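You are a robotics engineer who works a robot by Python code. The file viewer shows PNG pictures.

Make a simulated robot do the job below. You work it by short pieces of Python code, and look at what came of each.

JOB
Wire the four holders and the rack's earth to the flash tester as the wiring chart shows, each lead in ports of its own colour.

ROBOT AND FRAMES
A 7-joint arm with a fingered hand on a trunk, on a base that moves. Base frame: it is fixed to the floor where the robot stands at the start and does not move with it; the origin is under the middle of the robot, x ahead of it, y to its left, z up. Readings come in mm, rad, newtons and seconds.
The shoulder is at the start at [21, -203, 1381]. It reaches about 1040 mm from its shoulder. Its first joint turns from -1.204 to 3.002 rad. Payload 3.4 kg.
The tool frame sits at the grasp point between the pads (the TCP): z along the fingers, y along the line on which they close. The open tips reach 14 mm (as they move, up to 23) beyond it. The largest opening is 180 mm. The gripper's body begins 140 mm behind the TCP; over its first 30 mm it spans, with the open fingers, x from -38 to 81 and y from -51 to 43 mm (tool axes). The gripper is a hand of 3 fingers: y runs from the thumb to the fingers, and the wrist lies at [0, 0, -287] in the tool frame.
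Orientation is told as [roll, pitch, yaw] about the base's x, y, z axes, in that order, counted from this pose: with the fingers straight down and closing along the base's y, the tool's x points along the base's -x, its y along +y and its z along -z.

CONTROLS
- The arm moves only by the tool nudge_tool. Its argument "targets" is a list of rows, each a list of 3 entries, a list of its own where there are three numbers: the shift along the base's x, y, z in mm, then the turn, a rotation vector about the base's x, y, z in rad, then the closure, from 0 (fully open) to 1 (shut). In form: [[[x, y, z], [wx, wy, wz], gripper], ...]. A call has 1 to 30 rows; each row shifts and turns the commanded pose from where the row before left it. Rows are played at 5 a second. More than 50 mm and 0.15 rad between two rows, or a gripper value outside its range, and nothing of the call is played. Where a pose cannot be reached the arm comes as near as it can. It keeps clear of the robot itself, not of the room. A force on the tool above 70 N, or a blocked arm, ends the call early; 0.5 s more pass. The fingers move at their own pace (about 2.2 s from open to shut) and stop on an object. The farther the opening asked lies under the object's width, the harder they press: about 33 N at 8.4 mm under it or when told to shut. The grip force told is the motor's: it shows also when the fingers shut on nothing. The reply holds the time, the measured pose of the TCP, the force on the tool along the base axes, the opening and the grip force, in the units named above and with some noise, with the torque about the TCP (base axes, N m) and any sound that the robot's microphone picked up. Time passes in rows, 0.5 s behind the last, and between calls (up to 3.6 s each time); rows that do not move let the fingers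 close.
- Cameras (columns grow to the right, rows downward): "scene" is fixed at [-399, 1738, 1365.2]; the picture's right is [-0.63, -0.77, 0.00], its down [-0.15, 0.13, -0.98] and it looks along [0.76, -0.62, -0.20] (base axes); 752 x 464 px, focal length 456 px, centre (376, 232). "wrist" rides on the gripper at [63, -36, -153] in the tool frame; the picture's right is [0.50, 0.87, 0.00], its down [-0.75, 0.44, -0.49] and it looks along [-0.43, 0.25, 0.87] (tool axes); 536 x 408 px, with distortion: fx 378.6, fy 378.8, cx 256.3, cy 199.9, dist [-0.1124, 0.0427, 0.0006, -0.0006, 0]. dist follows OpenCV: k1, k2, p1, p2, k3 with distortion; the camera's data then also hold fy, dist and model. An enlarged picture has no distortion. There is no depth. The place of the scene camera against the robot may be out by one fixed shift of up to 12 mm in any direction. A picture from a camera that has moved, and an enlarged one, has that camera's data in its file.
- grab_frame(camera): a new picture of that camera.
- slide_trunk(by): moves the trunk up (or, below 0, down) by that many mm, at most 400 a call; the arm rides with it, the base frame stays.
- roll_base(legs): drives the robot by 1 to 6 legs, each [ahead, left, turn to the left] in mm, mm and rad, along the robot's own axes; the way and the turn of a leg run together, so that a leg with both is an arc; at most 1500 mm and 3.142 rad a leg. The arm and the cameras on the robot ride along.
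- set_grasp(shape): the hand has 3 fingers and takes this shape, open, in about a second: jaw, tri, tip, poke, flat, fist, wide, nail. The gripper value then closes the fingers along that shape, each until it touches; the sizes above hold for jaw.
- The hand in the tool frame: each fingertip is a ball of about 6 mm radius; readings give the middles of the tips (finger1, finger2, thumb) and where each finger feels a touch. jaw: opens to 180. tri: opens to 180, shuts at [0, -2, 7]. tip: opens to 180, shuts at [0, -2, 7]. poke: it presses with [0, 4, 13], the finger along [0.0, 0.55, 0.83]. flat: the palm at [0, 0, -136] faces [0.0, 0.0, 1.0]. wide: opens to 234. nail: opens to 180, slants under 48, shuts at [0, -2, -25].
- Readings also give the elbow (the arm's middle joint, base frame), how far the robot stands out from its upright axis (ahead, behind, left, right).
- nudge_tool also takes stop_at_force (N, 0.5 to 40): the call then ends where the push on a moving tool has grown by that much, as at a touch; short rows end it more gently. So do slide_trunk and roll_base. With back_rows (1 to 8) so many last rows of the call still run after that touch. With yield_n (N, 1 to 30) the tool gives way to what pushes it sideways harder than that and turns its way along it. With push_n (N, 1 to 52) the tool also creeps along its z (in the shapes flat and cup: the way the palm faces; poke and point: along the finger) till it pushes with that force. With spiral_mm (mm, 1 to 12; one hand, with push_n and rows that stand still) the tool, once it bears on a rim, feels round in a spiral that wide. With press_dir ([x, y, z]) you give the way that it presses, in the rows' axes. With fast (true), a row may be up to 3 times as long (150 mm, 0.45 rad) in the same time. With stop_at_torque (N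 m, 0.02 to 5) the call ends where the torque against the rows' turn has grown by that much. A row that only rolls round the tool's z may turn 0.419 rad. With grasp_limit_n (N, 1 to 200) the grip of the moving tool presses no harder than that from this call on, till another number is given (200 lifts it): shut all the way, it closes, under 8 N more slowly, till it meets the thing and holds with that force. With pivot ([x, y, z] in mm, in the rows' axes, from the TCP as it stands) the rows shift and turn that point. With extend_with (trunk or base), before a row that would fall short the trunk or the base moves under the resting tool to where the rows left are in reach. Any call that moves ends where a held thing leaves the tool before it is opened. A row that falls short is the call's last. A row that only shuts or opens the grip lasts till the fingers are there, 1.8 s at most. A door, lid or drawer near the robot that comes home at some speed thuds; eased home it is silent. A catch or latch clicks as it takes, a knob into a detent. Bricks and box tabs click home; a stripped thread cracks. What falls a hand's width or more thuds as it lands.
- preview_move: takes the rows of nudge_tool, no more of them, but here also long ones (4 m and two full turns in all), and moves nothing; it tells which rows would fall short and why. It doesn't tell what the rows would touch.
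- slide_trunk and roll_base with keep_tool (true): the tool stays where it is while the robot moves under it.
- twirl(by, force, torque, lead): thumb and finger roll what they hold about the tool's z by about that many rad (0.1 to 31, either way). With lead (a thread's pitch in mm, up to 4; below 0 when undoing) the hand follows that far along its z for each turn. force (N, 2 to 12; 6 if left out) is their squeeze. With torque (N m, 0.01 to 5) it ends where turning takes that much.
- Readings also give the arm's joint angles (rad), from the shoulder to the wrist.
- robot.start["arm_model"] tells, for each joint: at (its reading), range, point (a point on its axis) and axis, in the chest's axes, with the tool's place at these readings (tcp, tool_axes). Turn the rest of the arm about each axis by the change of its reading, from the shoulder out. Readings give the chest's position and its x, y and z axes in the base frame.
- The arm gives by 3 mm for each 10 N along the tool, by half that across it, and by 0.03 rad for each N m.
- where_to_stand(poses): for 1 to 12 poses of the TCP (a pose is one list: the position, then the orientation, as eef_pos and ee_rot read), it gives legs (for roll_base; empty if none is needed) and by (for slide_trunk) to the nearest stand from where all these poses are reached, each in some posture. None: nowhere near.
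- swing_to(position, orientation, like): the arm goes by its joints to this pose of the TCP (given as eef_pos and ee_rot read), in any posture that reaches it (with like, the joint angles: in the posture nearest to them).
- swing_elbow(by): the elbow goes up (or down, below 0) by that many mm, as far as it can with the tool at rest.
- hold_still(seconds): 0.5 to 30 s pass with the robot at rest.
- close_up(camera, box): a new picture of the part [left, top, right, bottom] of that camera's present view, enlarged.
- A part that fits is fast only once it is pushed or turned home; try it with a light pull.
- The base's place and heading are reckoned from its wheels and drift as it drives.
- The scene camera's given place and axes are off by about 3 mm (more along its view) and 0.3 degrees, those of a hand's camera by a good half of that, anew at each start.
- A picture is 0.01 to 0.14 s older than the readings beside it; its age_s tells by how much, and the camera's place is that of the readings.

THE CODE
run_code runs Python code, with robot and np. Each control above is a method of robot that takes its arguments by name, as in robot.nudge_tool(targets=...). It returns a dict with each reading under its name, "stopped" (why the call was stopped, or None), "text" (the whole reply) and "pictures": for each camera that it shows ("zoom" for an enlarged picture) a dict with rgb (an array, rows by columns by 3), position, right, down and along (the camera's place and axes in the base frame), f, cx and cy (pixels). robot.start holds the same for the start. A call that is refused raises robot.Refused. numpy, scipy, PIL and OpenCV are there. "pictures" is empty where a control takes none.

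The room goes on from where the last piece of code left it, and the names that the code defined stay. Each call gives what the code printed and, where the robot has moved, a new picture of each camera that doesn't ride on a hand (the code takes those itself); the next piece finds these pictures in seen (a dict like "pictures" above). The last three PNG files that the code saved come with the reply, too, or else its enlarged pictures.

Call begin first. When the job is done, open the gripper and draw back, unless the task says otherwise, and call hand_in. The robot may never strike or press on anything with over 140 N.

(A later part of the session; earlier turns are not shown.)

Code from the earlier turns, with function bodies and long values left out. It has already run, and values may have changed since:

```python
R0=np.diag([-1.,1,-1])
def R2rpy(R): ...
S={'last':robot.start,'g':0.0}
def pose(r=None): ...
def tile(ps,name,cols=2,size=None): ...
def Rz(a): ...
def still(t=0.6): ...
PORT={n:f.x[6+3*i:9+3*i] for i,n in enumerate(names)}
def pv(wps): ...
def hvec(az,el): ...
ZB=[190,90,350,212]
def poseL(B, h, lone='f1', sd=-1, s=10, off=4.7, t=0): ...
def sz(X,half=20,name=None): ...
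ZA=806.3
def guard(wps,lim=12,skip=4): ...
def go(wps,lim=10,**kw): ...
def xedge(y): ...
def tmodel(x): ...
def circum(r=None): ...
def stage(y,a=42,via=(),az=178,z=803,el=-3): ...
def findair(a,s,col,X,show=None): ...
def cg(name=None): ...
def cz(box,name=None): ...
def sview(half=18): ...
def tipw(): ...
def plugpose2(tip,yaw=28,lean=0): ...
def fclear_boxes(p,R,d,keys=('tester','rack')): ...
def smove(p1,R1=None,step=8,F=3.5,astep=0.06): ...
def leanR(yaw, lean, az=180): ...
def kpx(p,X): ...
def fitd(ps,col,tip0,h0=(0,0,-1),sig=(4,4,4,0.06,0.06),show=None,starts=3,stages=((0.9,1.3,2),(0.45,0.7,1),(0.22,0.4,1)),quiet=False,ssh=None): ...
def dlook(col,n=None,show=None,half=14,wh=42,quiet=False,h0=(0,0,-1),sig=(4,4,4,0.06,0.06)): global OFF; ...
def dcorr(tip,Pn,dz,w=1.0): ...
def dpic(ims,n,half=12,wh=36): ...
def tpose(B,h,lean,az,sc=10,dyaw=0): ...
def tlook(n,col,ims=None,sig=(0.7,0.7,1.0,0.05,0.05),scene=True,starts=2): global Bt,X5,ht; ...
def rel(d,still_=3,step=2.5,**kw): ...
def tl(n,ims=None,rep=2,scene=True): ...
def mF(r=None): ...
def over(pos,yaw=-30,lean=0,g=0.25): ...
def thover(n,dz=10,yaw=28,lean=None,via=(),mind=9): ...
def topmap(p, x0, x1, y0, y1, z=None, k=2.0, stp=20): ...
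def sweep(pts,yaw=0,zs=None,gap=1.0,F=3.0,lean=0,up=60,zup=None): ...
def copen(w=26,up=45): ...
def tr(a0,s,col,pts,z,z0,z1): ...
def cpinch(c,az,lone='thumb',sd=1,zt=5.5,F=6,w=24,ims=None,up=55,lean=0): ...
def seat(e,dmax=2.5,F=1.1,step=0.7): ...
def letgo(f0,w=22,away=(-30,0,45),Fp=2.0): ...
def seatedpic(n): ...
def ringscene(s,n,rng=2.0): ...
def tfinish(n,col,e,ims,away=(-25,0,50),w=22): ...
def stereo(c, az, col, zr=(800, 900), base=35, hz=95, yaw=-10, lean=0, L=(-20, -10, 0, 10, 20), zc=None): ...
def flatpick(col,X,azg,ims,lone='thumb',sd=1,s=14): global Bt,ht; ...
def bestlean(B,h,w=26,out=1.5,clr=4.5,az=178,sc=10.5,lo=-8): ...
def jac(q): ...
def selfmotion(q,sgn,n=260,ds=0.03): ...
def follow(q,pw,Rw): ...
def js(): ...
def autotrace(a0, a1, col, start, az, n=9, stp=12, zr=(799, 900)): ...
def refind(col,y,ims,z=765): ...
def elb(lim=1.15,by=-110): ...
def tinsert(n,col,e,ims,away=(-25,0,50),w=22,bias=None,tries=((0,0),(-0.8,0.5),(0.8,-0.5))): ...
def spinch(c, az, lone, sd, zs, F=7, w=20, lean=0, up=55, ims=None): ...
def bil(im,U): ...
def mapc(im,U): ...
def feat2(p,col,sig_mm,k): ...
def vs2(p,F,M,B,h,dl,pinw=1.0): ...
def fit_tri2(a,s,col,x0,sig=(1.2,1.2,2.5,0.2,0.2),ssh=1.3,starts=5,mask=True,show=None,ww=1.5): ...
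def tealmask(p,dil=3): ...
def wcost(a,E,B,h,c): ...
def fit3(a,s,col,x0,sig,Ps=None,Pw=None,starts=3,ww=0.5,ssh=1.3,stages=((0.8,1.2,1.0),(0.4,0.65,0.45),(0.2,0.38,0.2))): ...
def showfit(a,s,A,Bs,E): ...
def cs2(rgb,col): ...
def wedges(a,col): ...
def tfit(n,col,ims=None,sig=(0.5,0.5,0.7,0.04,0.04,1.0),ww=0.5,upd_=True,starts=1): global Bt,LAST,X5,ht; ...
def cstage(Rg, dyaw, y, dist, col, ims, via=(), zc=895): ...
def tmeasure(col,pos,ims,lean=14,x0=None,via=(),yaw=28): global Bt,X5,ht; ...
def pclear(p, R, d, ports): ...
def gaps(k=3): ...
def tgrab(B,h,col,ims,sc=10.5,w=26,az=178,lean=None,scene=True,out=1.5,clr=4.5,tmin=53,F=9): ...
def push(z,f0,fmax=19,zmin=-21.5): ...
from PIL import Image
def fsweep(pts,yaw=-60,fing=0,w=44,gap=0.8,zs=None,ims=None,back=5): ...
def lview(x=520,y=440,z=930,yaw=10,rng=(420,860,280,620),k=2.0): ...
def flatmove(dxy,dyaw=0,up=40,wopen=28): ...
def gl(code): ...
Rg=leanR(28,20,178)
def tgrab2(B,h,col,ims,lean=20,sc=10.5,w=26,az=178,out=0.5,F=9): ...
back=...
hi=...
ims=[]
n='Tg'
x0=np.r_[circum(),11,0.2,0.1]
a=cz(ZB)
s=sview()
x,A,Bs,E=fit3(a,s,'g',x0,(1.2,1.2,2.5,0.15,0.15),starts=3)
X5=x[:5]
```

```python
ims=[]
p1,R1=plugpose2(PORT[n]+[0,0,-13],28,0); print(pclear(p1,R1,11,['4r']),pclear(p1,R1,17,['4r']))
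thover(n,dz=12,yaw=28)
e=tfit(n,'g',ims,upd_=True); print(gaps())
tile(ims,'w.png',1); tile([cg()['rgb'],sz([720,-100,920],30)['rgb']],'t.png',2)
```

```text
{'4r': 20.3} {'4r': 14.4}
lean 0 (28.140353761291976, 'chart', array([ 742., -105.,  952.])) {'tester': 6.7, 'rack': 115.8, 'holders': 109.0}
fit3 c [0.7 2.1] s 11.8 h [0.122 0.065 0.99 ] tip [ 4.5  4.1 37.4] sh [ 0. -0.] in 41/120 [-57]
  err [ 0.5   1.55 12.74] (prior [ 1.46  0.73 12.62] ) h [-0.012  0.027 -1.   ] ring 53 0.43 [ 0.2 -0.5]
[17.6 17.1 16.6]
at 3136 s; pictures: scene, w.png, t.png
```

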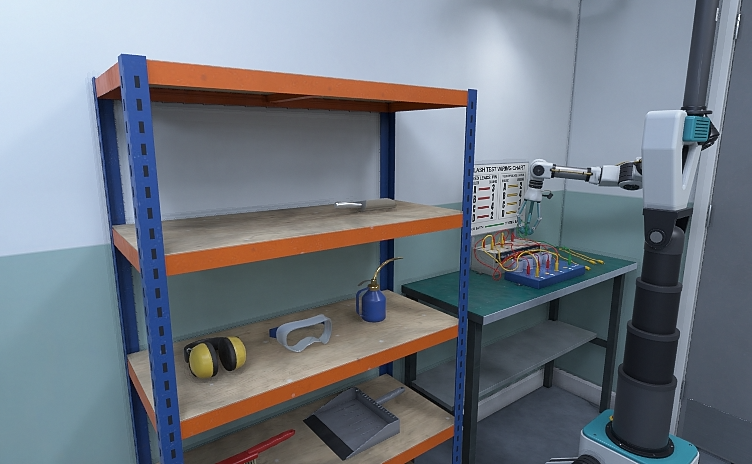

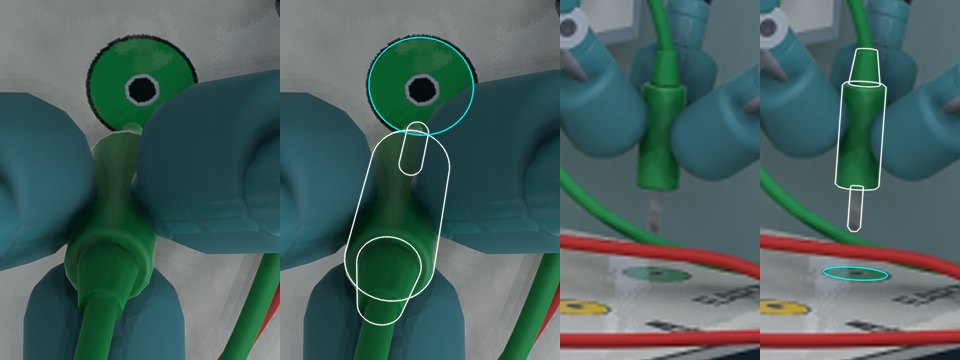

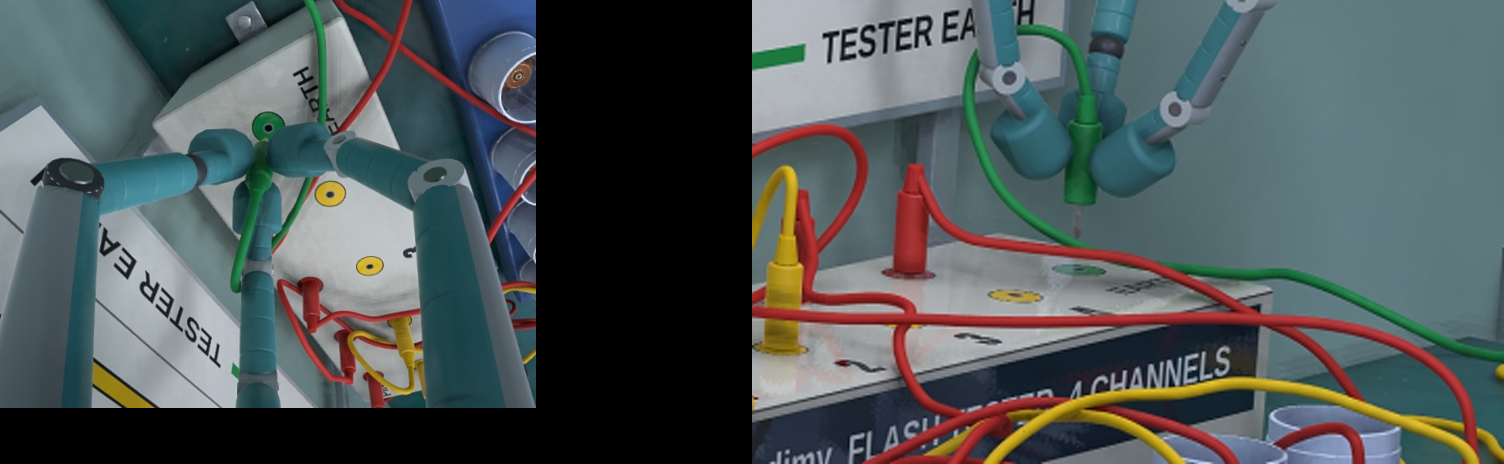

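```python
ims=[]
ok,f0=tinsert(n,'g',e,ims,away=(-22,-8,60),w=22)
print(ok,f0,pose()[0])
tile(ims,'w.png',1)
tile([cg()['rgb'],sz([660,-100,900],45)['rgb']],'t.png',2)
```

```text
fit3 c [0.6 1.8] s 11.8 h [0.124 0.047 0.991] tip [ 4.5  3.3 37.4] sh [ 0. -0.] in 40/102 [-58]
  err [-0.9  -1.28  3.51] (prior [-1.3  -0.52  3.52] ) h [-0.003  0.011 -1.   ] ring 37 0.56 [-0.2  0.2]
fit3 c [0.7 1.8] s 12.0 h [0.123 0.05  0.991] tip [ 4.5  3.4 37.2] sh [-0.5 -0. ] in 37/107 [-56]
  err [-0.62 -0.31  2.79] (prior [-0.78  0.57  2.16] ) h [-0.005  0.013 -1.   ] ring 38 0.58 [-1. -1.]
  seat 1.0:-0.4 0.3:-0.1 -0.4:0.1 -1.1:-0.0 -1.8:0.3 -2.5:1.7
fit3 c [1.1 1.6] s 12.5 h [0.152 0.051 0.987] tip [ 5.8  3.2 36.6] sh [-1.3 -0. ] in 40/93 [-54]
  err [-0.14 -0.62 -2.31] (prior [ 1.    1.32 -4.13] ) h [-0.033 -0.    -0.999] ring 33 0.42 [-1.3 -0.5]
  push -3:1.9 -4:2.8 -5:3.2 -6:4.4 -7:3.3 -9:4.1 -10:4.8 -11:6.2 -13:7.9 -14:9.1 -15:10.1 -17:11.4 -18:11.0 side [-0.9 -0.4] SNAP
  pull [3.7, 3.2, 2.1, 0.3, -1.7, -4.7] HELD
["stopped in row 5: the force on the tool changed by as much as was asked; the commanded pose now lies on the row's line, as far along as the tool got"]
 [730.0, -107.9, 983.6] mF None w 22.6 gf 0.1 tips [[15.3, 9.4, 7.7], [-14.8, 9.1, 6.7], [-0.3, -16.7, 7.2]] touch None ["stopped in row 5: the force on the tool changed by as much as was asked; the commanded pose now lies on the row's line, as far along as the tool got"]
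True [ 0.11 -0.21 -0.09] [ 730.  -107.9  983.6]
at 3166 s; pictures: scene, w.png, t.png
```

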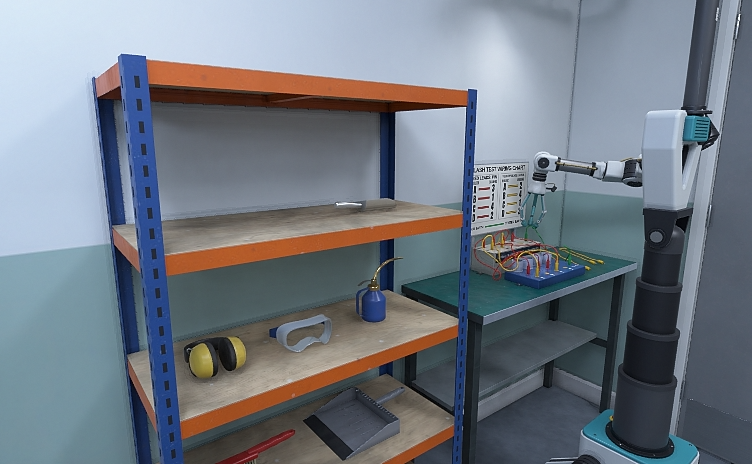

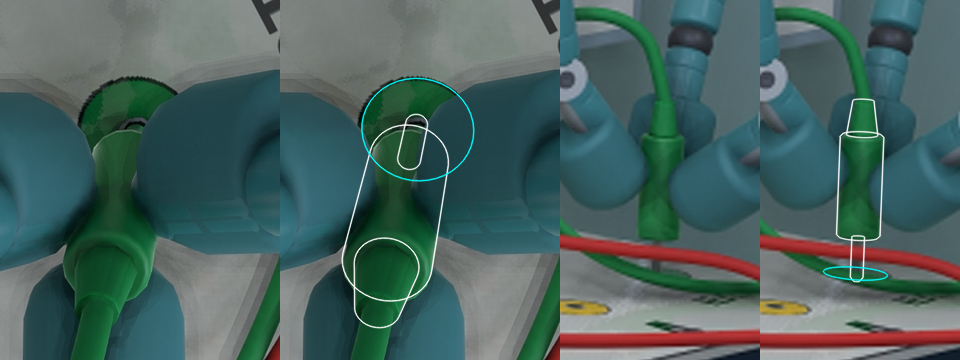

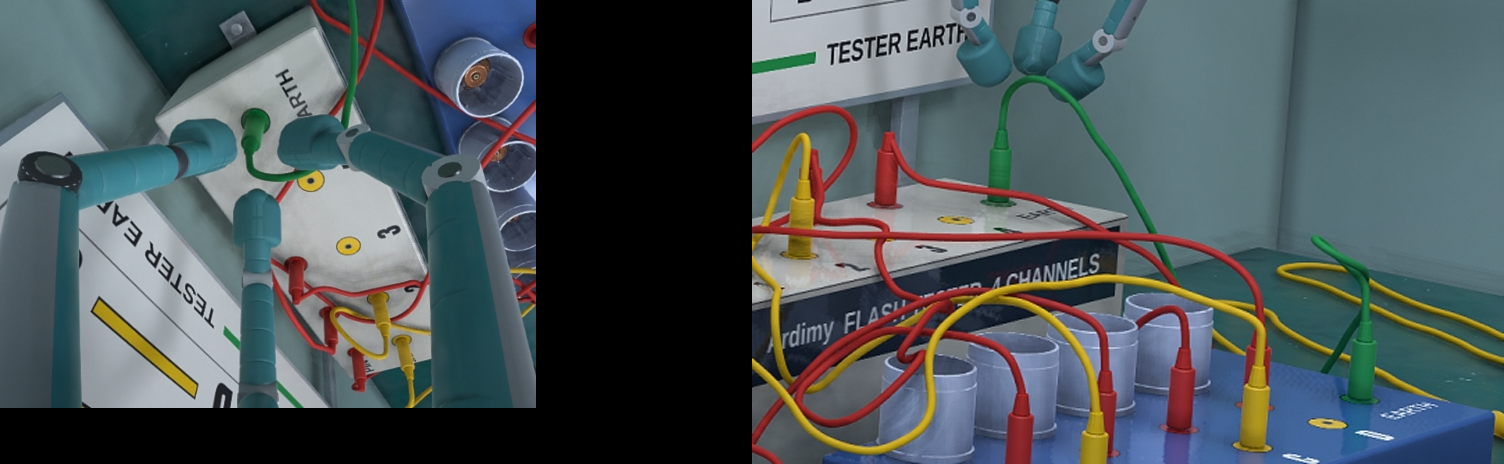

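```python
smove(np.array([722,-112,1030.]),None,step=6,F=2.5); print(S['last']['stopped'])
go([((680,-170,1040),leanR(0,8))],g=1-110/180,step=25); still(0.6); a0=cg(); elb()
go([((560,-240,980),leanR(0,0))],step=25); elb(); still(0.6); a1=cg()
tile([np.asarray(Image.fromarray(a0['rgb']).resize((964,734),Image.LANCZOS)),np.asarray(Image.fromarray(a1['rgb']).resize((964,734),Image.LANCZOS))],'w.png',2)
tile([topmap(a1,420,820,-460,-80,k=2),sz([620,-120,860],50)['rgb']],'t.png',2)
```

```text
None
[559.1, -240.0, 978.7] elbow [206.9, -271.7, 1171.7] [0.358, 0.913, -0.22, 1.845, 1.007, -1.902, -1.201] None
at 3174 s; pictures: scene, w.png, t.png
```

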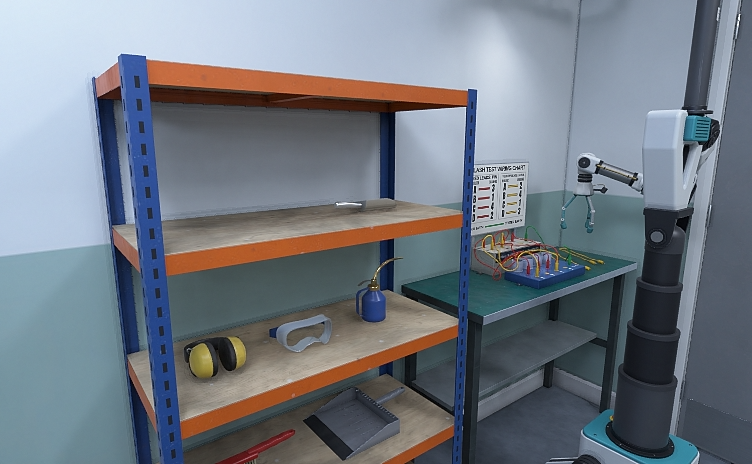

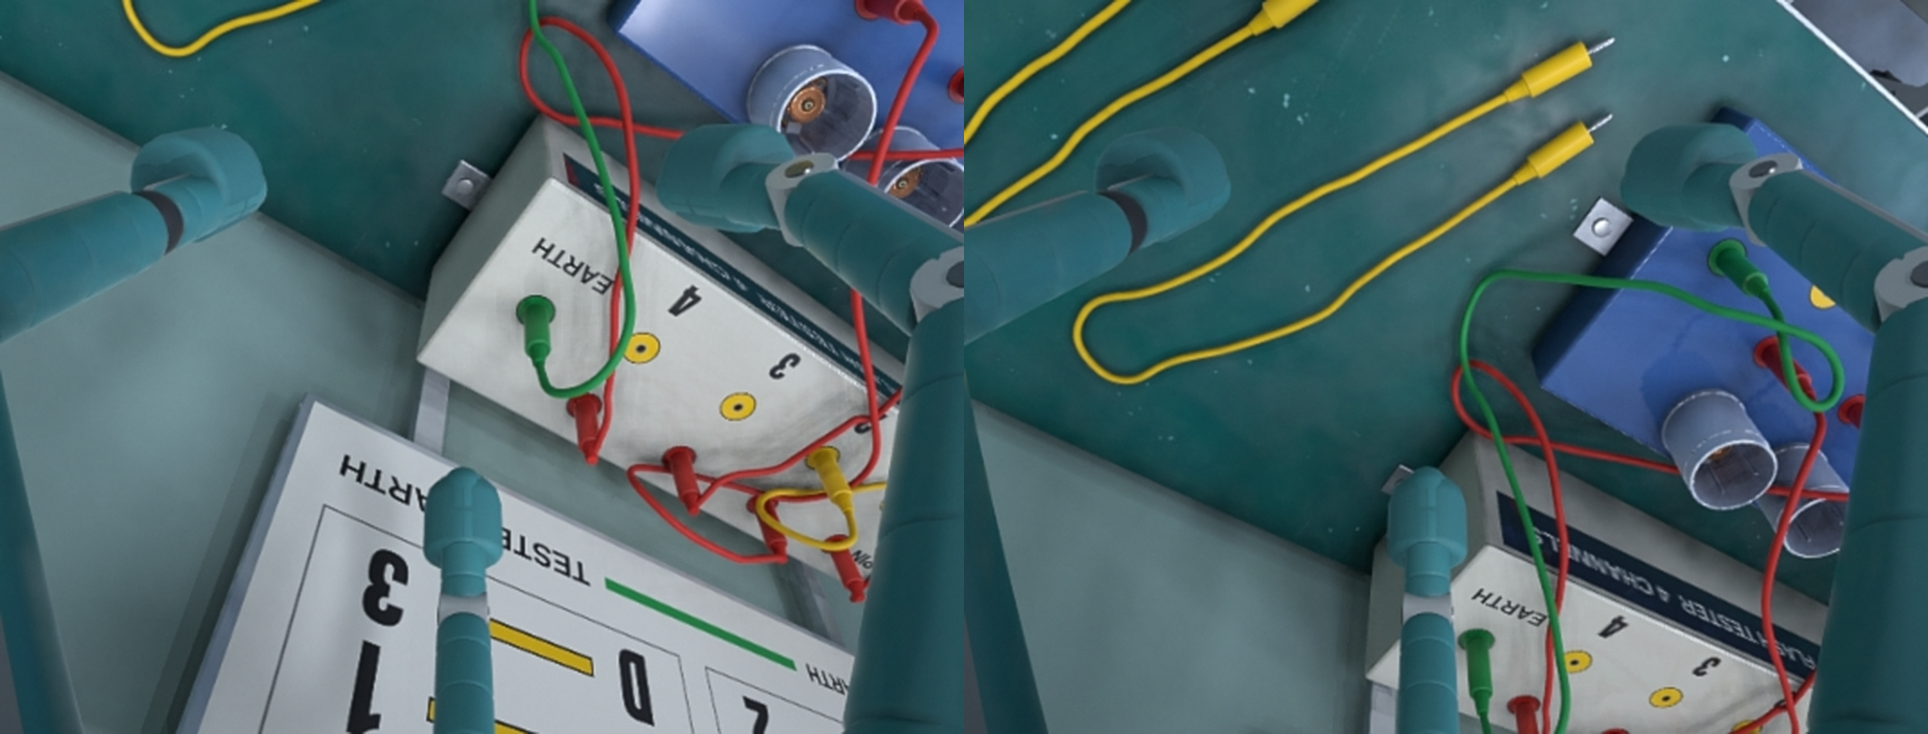

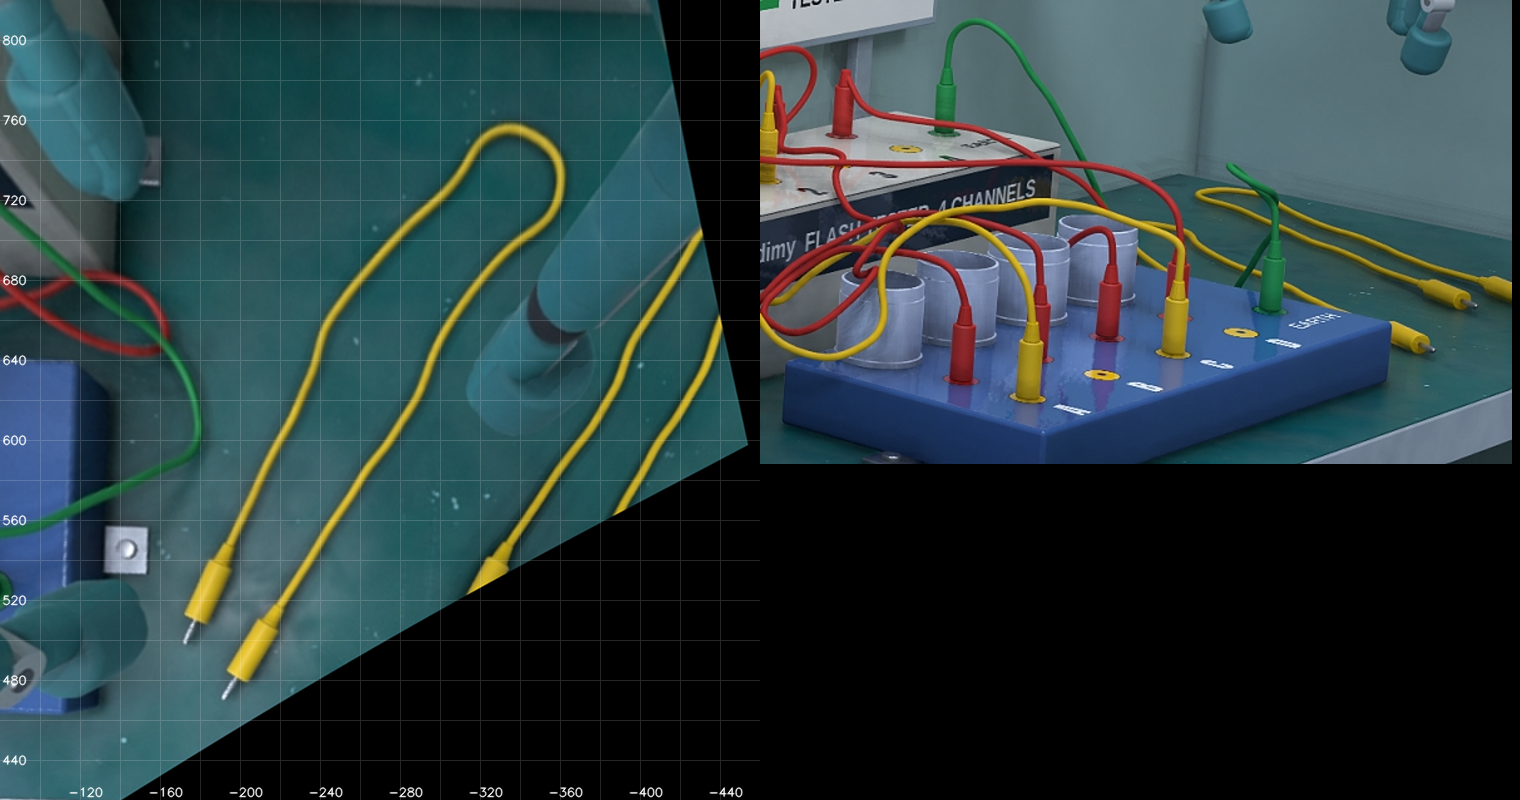

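```python
X=np.array([523,-184,ZA]); hh=hvec(np.radians(153),0)
for lone,sd in (('f1',-1),('thumb',1),('f2',-1),('thumb',-1)):
    pg,Rg=poseL(X-14*hh,hh,lone,sd,14)
    print(lone,sd,np.degrees(R2rpy(Rg)).round(),fclear_boxes(pg,Rg,20),fclear_boxes(pg+[0,0,32],Rg,30),pv([(pg+[0,0,85],Rg),(pg,Rg)])[:60])
```

```text
f1 -1 [  0.   0. -87.] {'tester': 124.0, 'rack': 5.1, 'holders': 76.2} {'tester': 120.5, 'rack': 15.0, 'holders': 74.5} every row is in reach
thumb 1 [  0.   0. -27.] {'tester': 93.1, 'rack': 1.2, 'holders': 106.9} {'tester': 84.6, 'rack': 11.8, 'holders': 106.9} every row is in reach
f2 -1 [ 0.  0. 33.] {'tester': 124.0, 'rack': 5.1, 'holders': 76.2} {'tester': 120.5, 'rack': 15.0, 'holders': 74.5} every row is in reach
thumb -1 [  0.   0. 153.] {'tester': 121.9, 'rack': 10.3, 'holders': 71.2} {'tester': 118.4, 'rack': 18.8, 'holders': 71.7} would fall short: row 1, 2 (row 1: joint 3, 7 at its end (1
at 3174 s; pictures: scene
```

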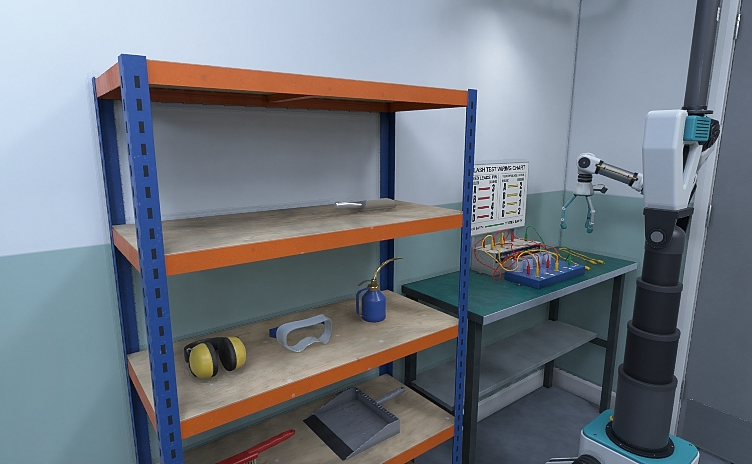

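```python
ims=[]
nn=np.array([0.454,0.891]); P0=np.array([555.,-186])
Rq=Rz(np.radians(-87))@R0
print(fclear_boxes(np.r_[P0-22*nn,815.4],Rq,22))
go([(np.array([550,-215,920.]),Rq)],g=1-32/180,step=25); elb()
fsweep([P0,P0-20*nn,P0-48*nn],yaw=-87,w=32,ims=ims); elb()
go([((520,-270,950),leanR(0,0))],g=1-130/180,step=25); elb(); still(0.6); a1=cg()
tile(ims,'w.png',2); tile([topmap(a1,400,820,-460,-80,k=2)],'t.png',1); js()
```

```text
{'tester': 99.2, 'rack': 19.6, 'holders': 81.5}
down F [-0.21, 0.56, 0.09]
[519.6, -270.6, 950.8] elbow [162.2, -264.0, 1138.8] [0.169, 0.86, -0.028, 1.873, 0.916, -1.906, -1.309] None
[519.7, -270.7, 950.7] elbow [166.2, -264.9, 1141.4] [0.171, 0.86, -0.03, 1.873, 0.916, -1.908, -1.307] None
at 3195 s; pictures: scene, w.png, t.png
```

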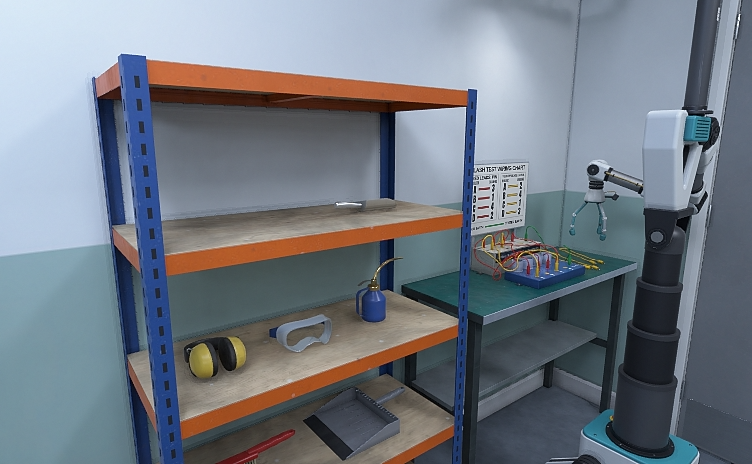

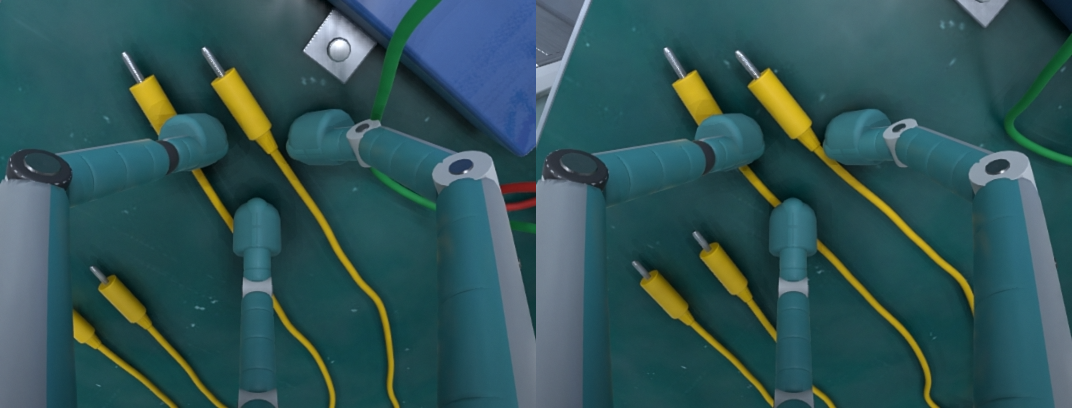

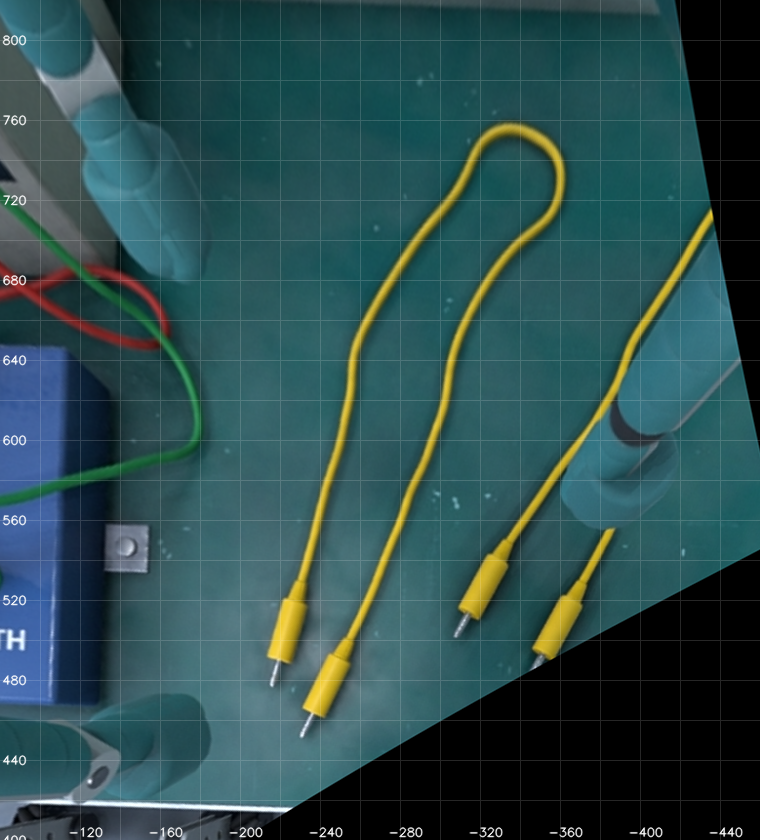

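```python
ims=[]
B,h=flatpick('y',(505,-223),166,ims,lone='thumb',sd=1); elb()
a,s=stage(-190,a=43)
try:
    B,h=findair(a,s,'y',[xedge(-190)-30,-190,760],ims)
    print(B,h,xedge(B[1])-B[0])
except Exception as ex: print(ex); ims+=[a['rgb'],s['rgb']]
tile(ims,'w.png',2); js()
s2=sz([500,-260,800],45); Image.fromarray(s2['rgb']).save('b.png')
```

```text
fit B [ 518.297 -228.236  806.3  ] az 164.4 el -0.0 [(287, 0.05)]
fit B [ 517.598 -228.453  806.3  ] az 164.4 el -0.0 [(214, 0.07)]
fit B [ 516.458 -228.51   806.301] az 164.6 el -0.0 [(319, 0.06)]
pressed [504.1, -222.4, 814.0] mF [0.2, 0.16, 2.33] w 27.6 gf 0.1 tips [[17.5, 10.5, 6.7], [-16.0, 10.3, 7.6], [0.0, -20.6, 6.9]] touch [[17.3, 8.8, 14.7], [-17.5, 9.3, 15.0], [0.5, -22.7, 13.0]] []
fit B [ 517.218 -228.511  806.301] az 164.4 el -0.0 [(335, 0.06)]
pinch pt in hand [-2.072 -3.024  7.163]
shut [503.8, -222.7, 813.8] mF [0.36, -0.63, 2.82] w 11.3 gf 10.4 tips [[6.4, 5.0, 4.8], [-2.8, 5.3, 5.8], [0.2, -13.5, 6.9]] touch [[4.3, 2.4, 6.4], [-2.7, 3.1, 7.1], [0.0, -9.9, 8.3]] []
 [357.0, -185.9, 809.6] mF [0.27, -0.05, -0.2] w 11.1 gf 9.8 tips [[4.9, 5.4, 5.9], [-2.8, 5.3, 5.8], [0.2, -13.5, 6.9]] touch [[3.0, 3.3, 7.1], [-2.0, 2.1, 6.9], [-0.1, -10.2, 7.8]] []
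blob [ 378.876 -188.665  759.943] [0.7350106745346161, 0.7350106745346124] [-0.513  0.05  -0.857]
fitw B [ 386.275 -189.436  771.593] az 174.1 el -59.7 [(111, 0.19), (206, 0.09)]
[ 386.275 -189.436  771.593] [-0.502  0.052 -0.863] 30.035023996368523
[356.8, -185.2, 850.8] elbow [-6.0, -288.4, 1184.2] [-0.599, 0.96, 0.063, 2.306, 0.757, -1.459, -0.988] None
at 3221 s; pictures: scene, w.png, b.png
```

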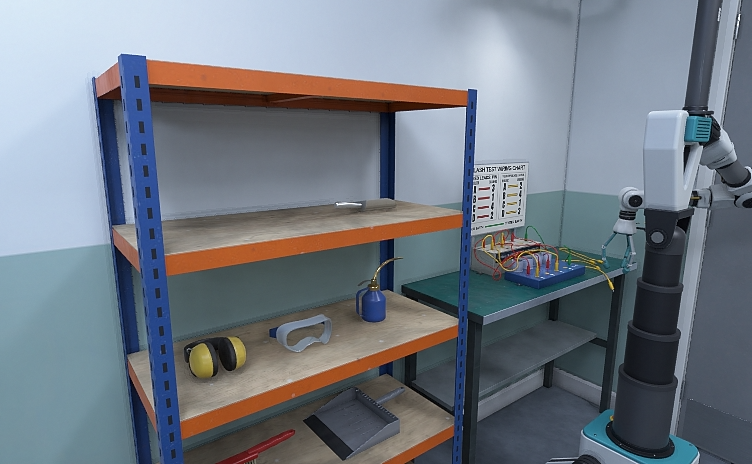

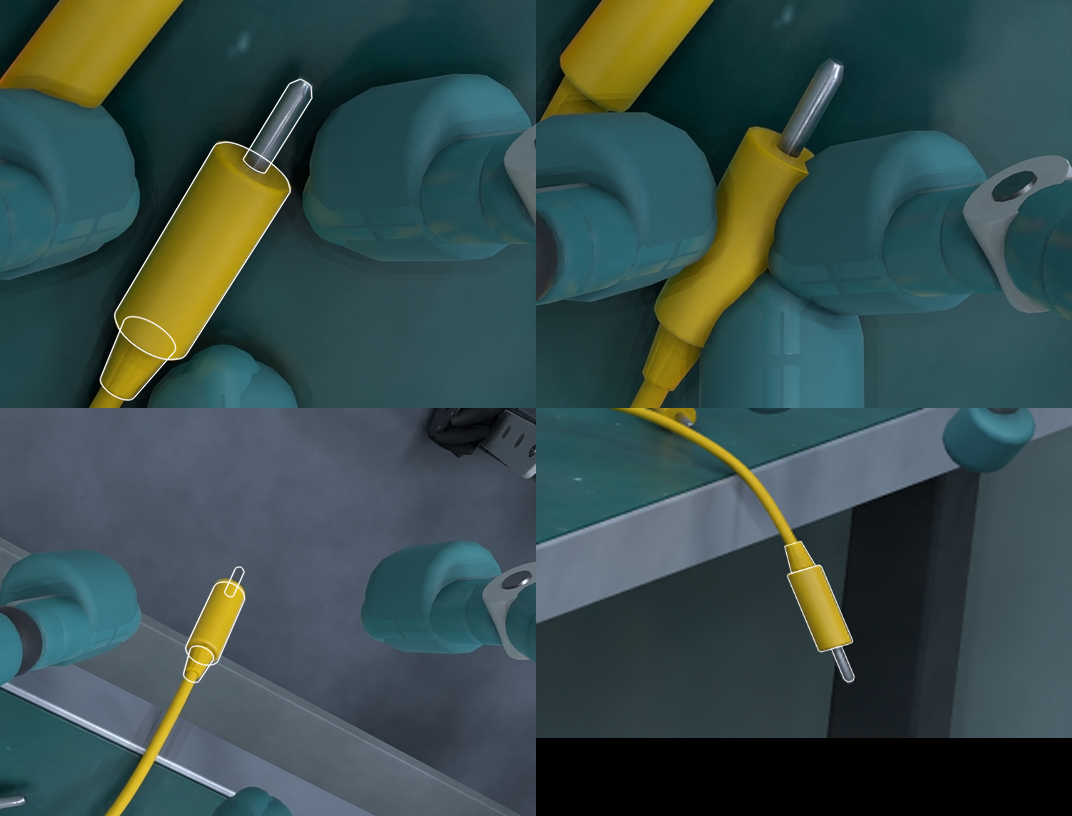

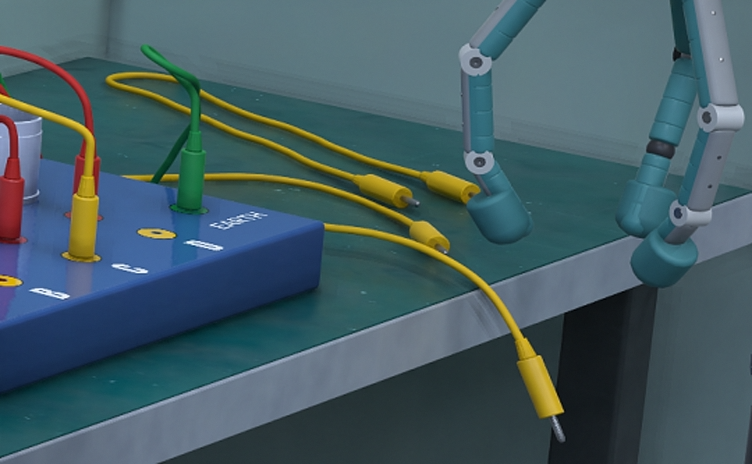

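```python
ims=[]; n='4y'
lean=tgrab(B,h,'y',None)
print(gaps(),pose()[0])
tmeasure('y',(712,-28,980),ims,lean=5,via=[(480,-220,970),(640,-190,1055),(695,-50,1050)])
print(X5,gaps()); js()
tile(ims[:1],'w.png',1); tile([cg()['rgb'],sz([620,-130,890],60)['rgb']],'t.png',2)
```

```text
lean -4 t 64 clear 4.5
grip pt off [ 1.8 -2.4 -1.3] h [-0.5   0.05 -0.87]
  gaps [16.9 15.8 17.2] w 9.1
[17.6 16.2 17. ] [ 375.3 -189.1  799.8]
[478.5, -219.8, 968.6] elbow [106.1, -284.6, 1162.1] [-0.08, 0.96, 0.065, 2.18, 0.988, -1.803, -1.593] None
fit3 c [-0.9  1.7] s 12.4 h [0.199 0.179 0.963] tip [ 5.2  7.2 36. ] sh [ 1.1 -0.3] in 68/145 [-74, -74, -74]
[-0.897  1.712 12.382  0.207  0.185] [16.6 16.7 16.8]
[710.6, -27.6, 977.7] elbow [358.5, -188.7, 1210.9] [0.946, 0.667, -0.956, 1.604, 1.025, -1.696, -1.33] None
at 3266 s; pictures: scene, w.png, t.png
```

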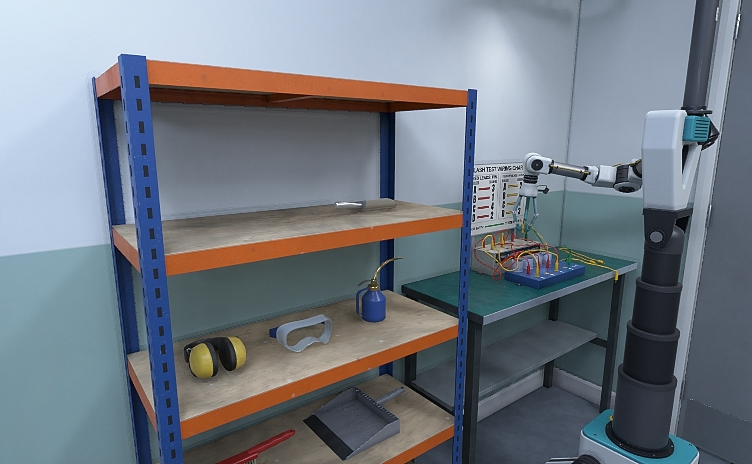

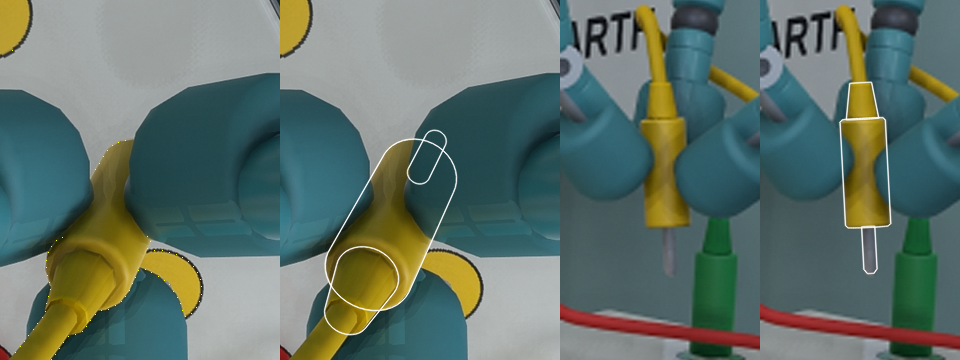

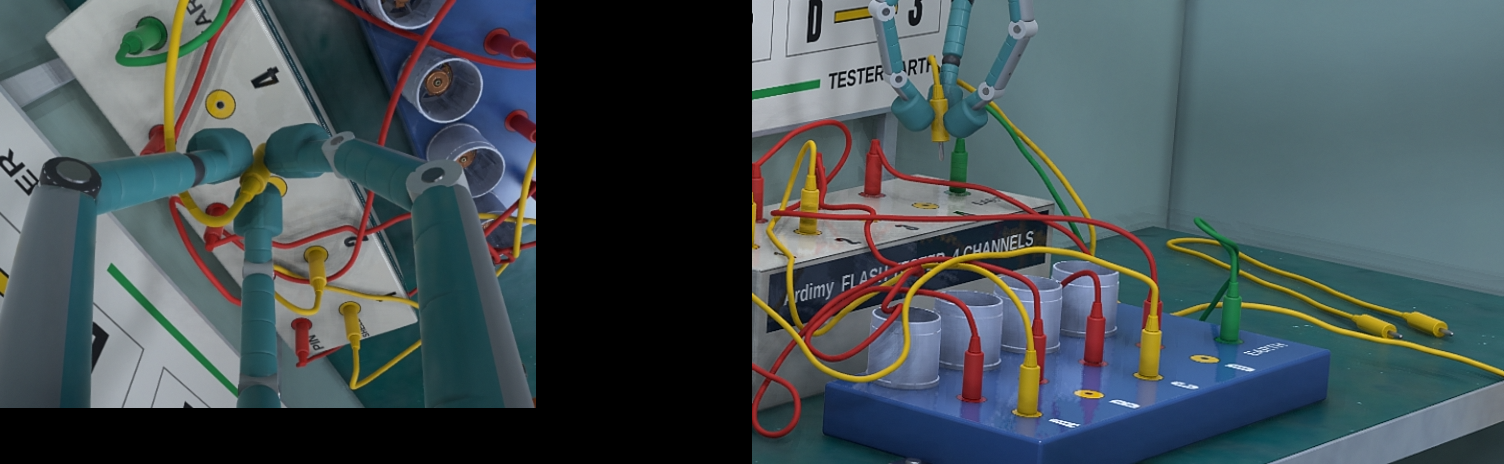

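```python
ims=[]
p1,R1=plugpose2(PORT[n]+[0,0,-13],28,0); print(pclear(p1,R1,11,['4r','Tg','3r']),pclear(p1,R1,17,['4r','Tg','3r']))
p1,R1=plugpose2(PORT[n]+[0,0,-13],40,0); print(pclear(p1,R1,11,['4r','Tg','3r']),pclear(p1,R1,17,['4r','Tg','3r']))
thover(n,dz=12,yaw=28)
e=tfit(n,'y',ims,upd_=True); print(gaps())
tile(ims,'w.png',1); tile([cg()['rgb'],sz([720,-60,920],30)['rgb']],'t.png',2)
```

```text
{'4r': 27.5, 'Tg': 20.3, '3r': 38.6} {'4r': 26.2, 'Tg': 15.3, '3r': 32.9}
{'4r': 25.9, 'Tg': 22.2, '3r': 42.2} {'4r': 23.9, 'Tg': 18.4, '3r': 37.3}
lean 0 (60.75513141969839, 'chart', array([730., -49., 951.])) {'tester': 4.3, 'rack': 101.5, 'holders': 80.5}
fit3 c [-0.4  1.6] s 12.6 h [0.192 0.189 0.963] tip [ 5.5  7.3 35.8] sh [-1.1 -0. ] in 71/136 [-81]
  err [ 0.34 -1.03 12.43] (prior [ 1.08 -0.75 11.33] ) h [ 0.001  0.013 -1.   ] ring 38 0.79 [-0.4 -1.6]
[18.  16.3 16.8]
at 3271 s; pictures: scene, w.png, t.png
```

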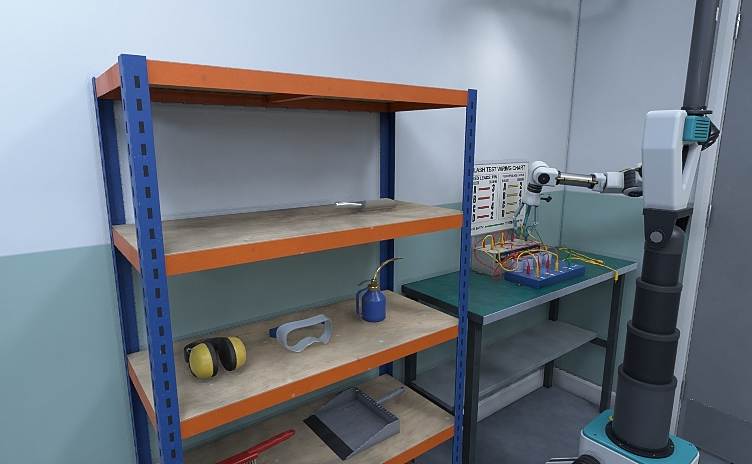

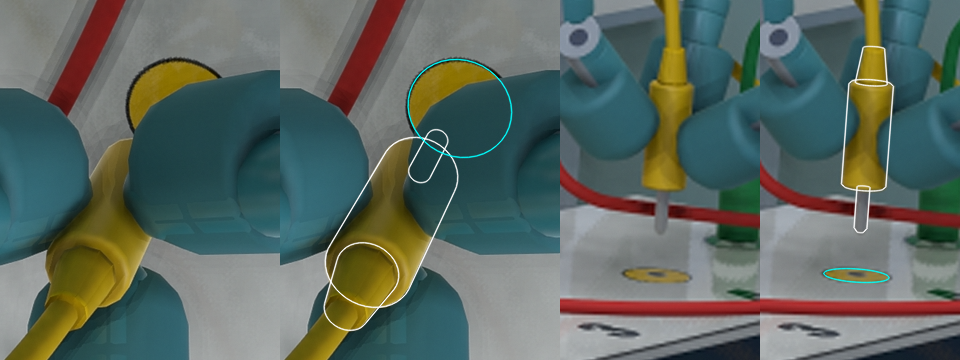

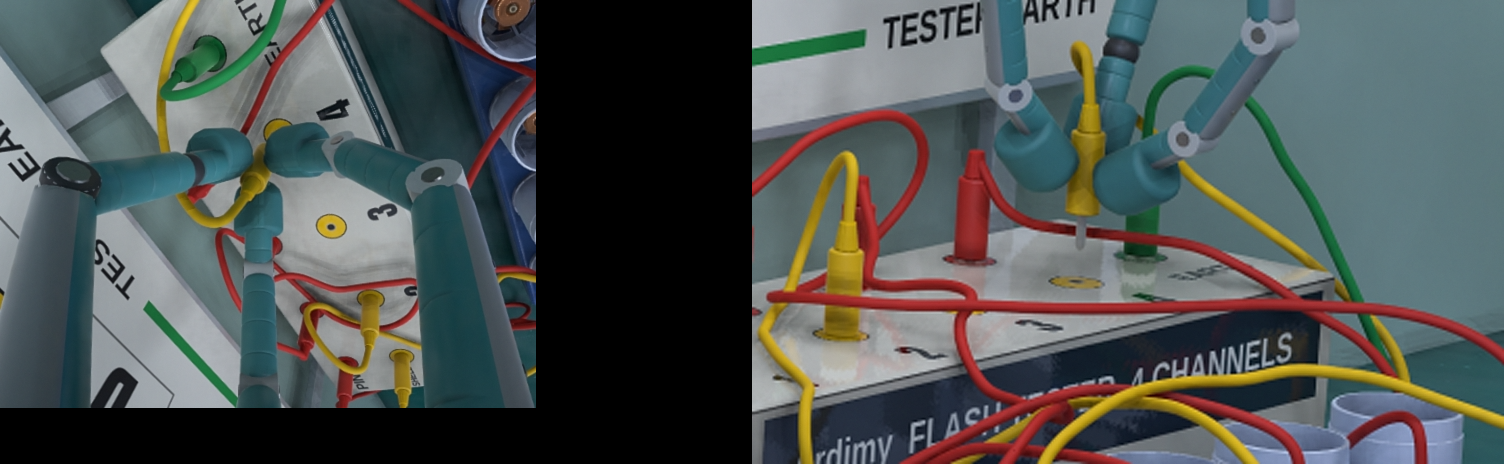

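```python
ims=[]
ok,f0=tinsert(n,'y',e,ims,away=(-22,5,62),w=22)
print(ok,f0,pose()[0])
tile(ims,'w.png',1)
tile([cg()['rgb'],sz([620,-130,880],60)['rgb']],'t.png',2)
```

```text
fit3 c [-0.3  1.7] s 12.8 h [0.192 0.169 0.967] tip [ 5.5  6.8 35.7] sh [-0.9 -0. ] in 66/128 [-80]
  err [ 0.01 -0.59  3.46] (prior [0.13 0.13 2.58] ) h [ 0.009 -0.004 -1.   ] ring 31 0.75 [-1.2 -0.4]
  seat 1.5:0.6 0.8:-0.1 0.1:0.1 -0.6:0.0 -1.3:0.5 -2.0:1.0 -2.7:1.8
fit3 c [-0.6  1.1] s 13.1 h [0.197 0.177 0.964] tip [ 5.3  6.4 35.3] sh [-0.5 -0. ] in 60/123 [-77]
  err [-0.38  0.31 -2.12] (prior [-0.65  1.11 -3.19] ) h [ 0.002  0.002 -1.   ] ring 32 0.69 [-1.   0.7]
  push -4:2.6 -4:3.2 -5:3.6 -6:4.7 -8:3.0 -9:4.3 -10:5.2 -12:6.5 -13:8.0 -14:9.4 -16:9.9 -17:11.4 -18:12.6 -19:9.2 side [-1.1 -0.3] SNAP
  pull [5.3, 5.0, 3.8, 2.5, -0.4, -3.3] HELD
True [ 0.03  0.15 -0.2 ] [ 700.3  -39.8 1017.9]
at 3315 s; pictures: scene, w.png, t.png
```

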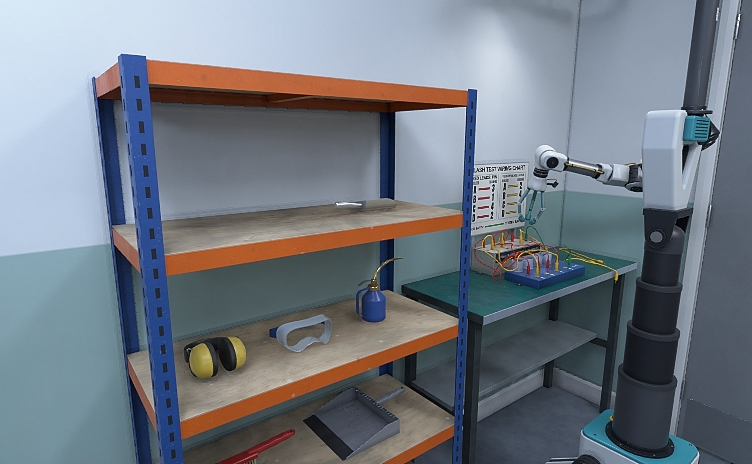

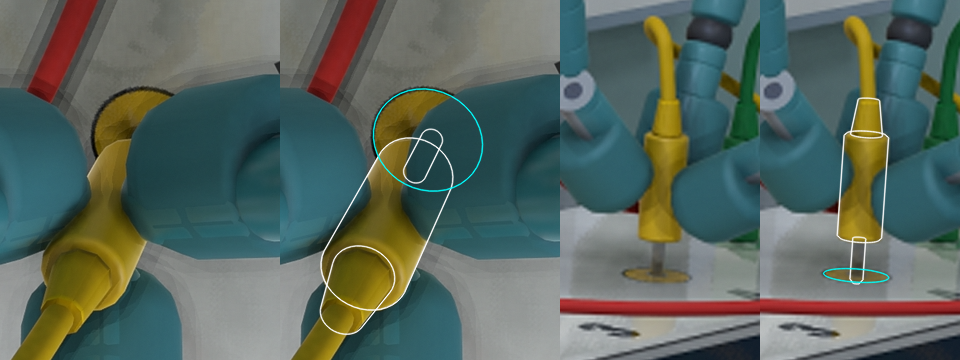

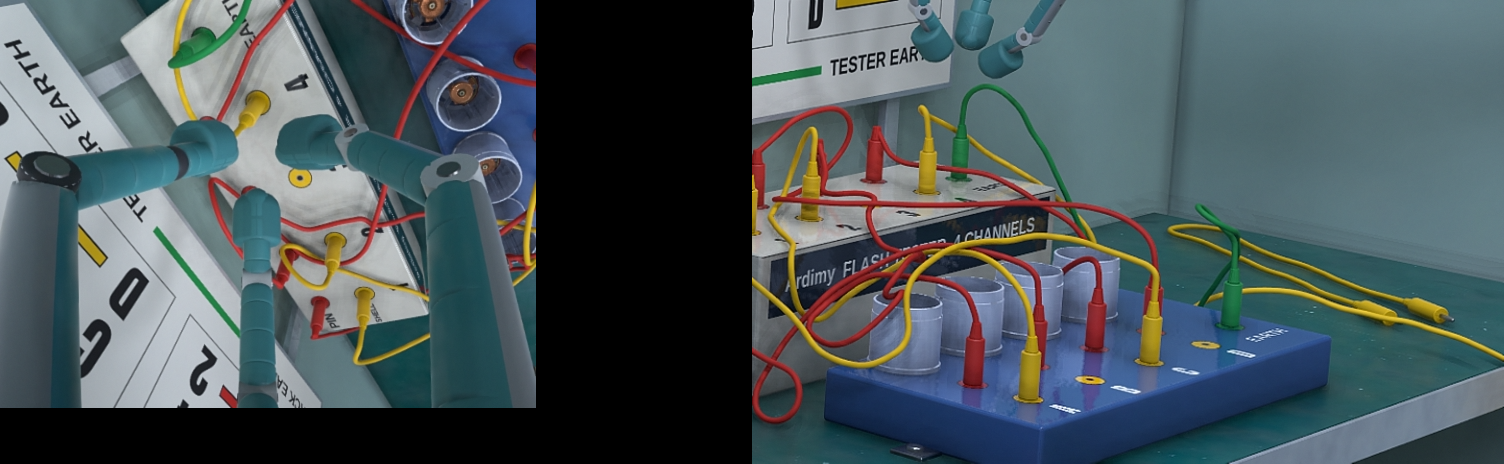

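```python
go([((660,-120,1060),leanR(10,4)),((560,-240,1000),leanR(0,0))],g=1-120/180,step=25); elb(); still(0.6); a0=cg()
go([((430,-260,930),leanR(0,0))],step=25); elb(); still(0.6); a1=cg(); js()
tile([np.asarray(Image.fromarray(a0['rgb']).resize((964,734),Image.LANCZOS)),np.asarray(Image.fromarray(a1['rgb']).resize((964,734),Image.LANCZOS))],'w.png',2)
tile([topmap(a1,340,760,-460,-80,k=2),sz([460,-250,790],40)['rgb']],'t.png',2)
```

```text
[558.5, -240.1, 1000.7] elbow [209.1, -277.4, 1181.6] [0.391, 0.935, -0.225, 1.869, 1.044, -1.937, -1.169] None
[430.6, -261.6, 931.8] elbow [70.7, -254.4, 1118.9] [-0.169, 0.799, 0.223, 2.108, 0.88, -1.922, -1.318] None
[430.8, -261.6, 931.8] elbow [70.7, -254.4, 1118.9] [-0.169, 0.799, 0.222, 2.108, 0.88, -1.922, -1.316] None
at 3324 s; pictures: scene, w.png, t.png
```

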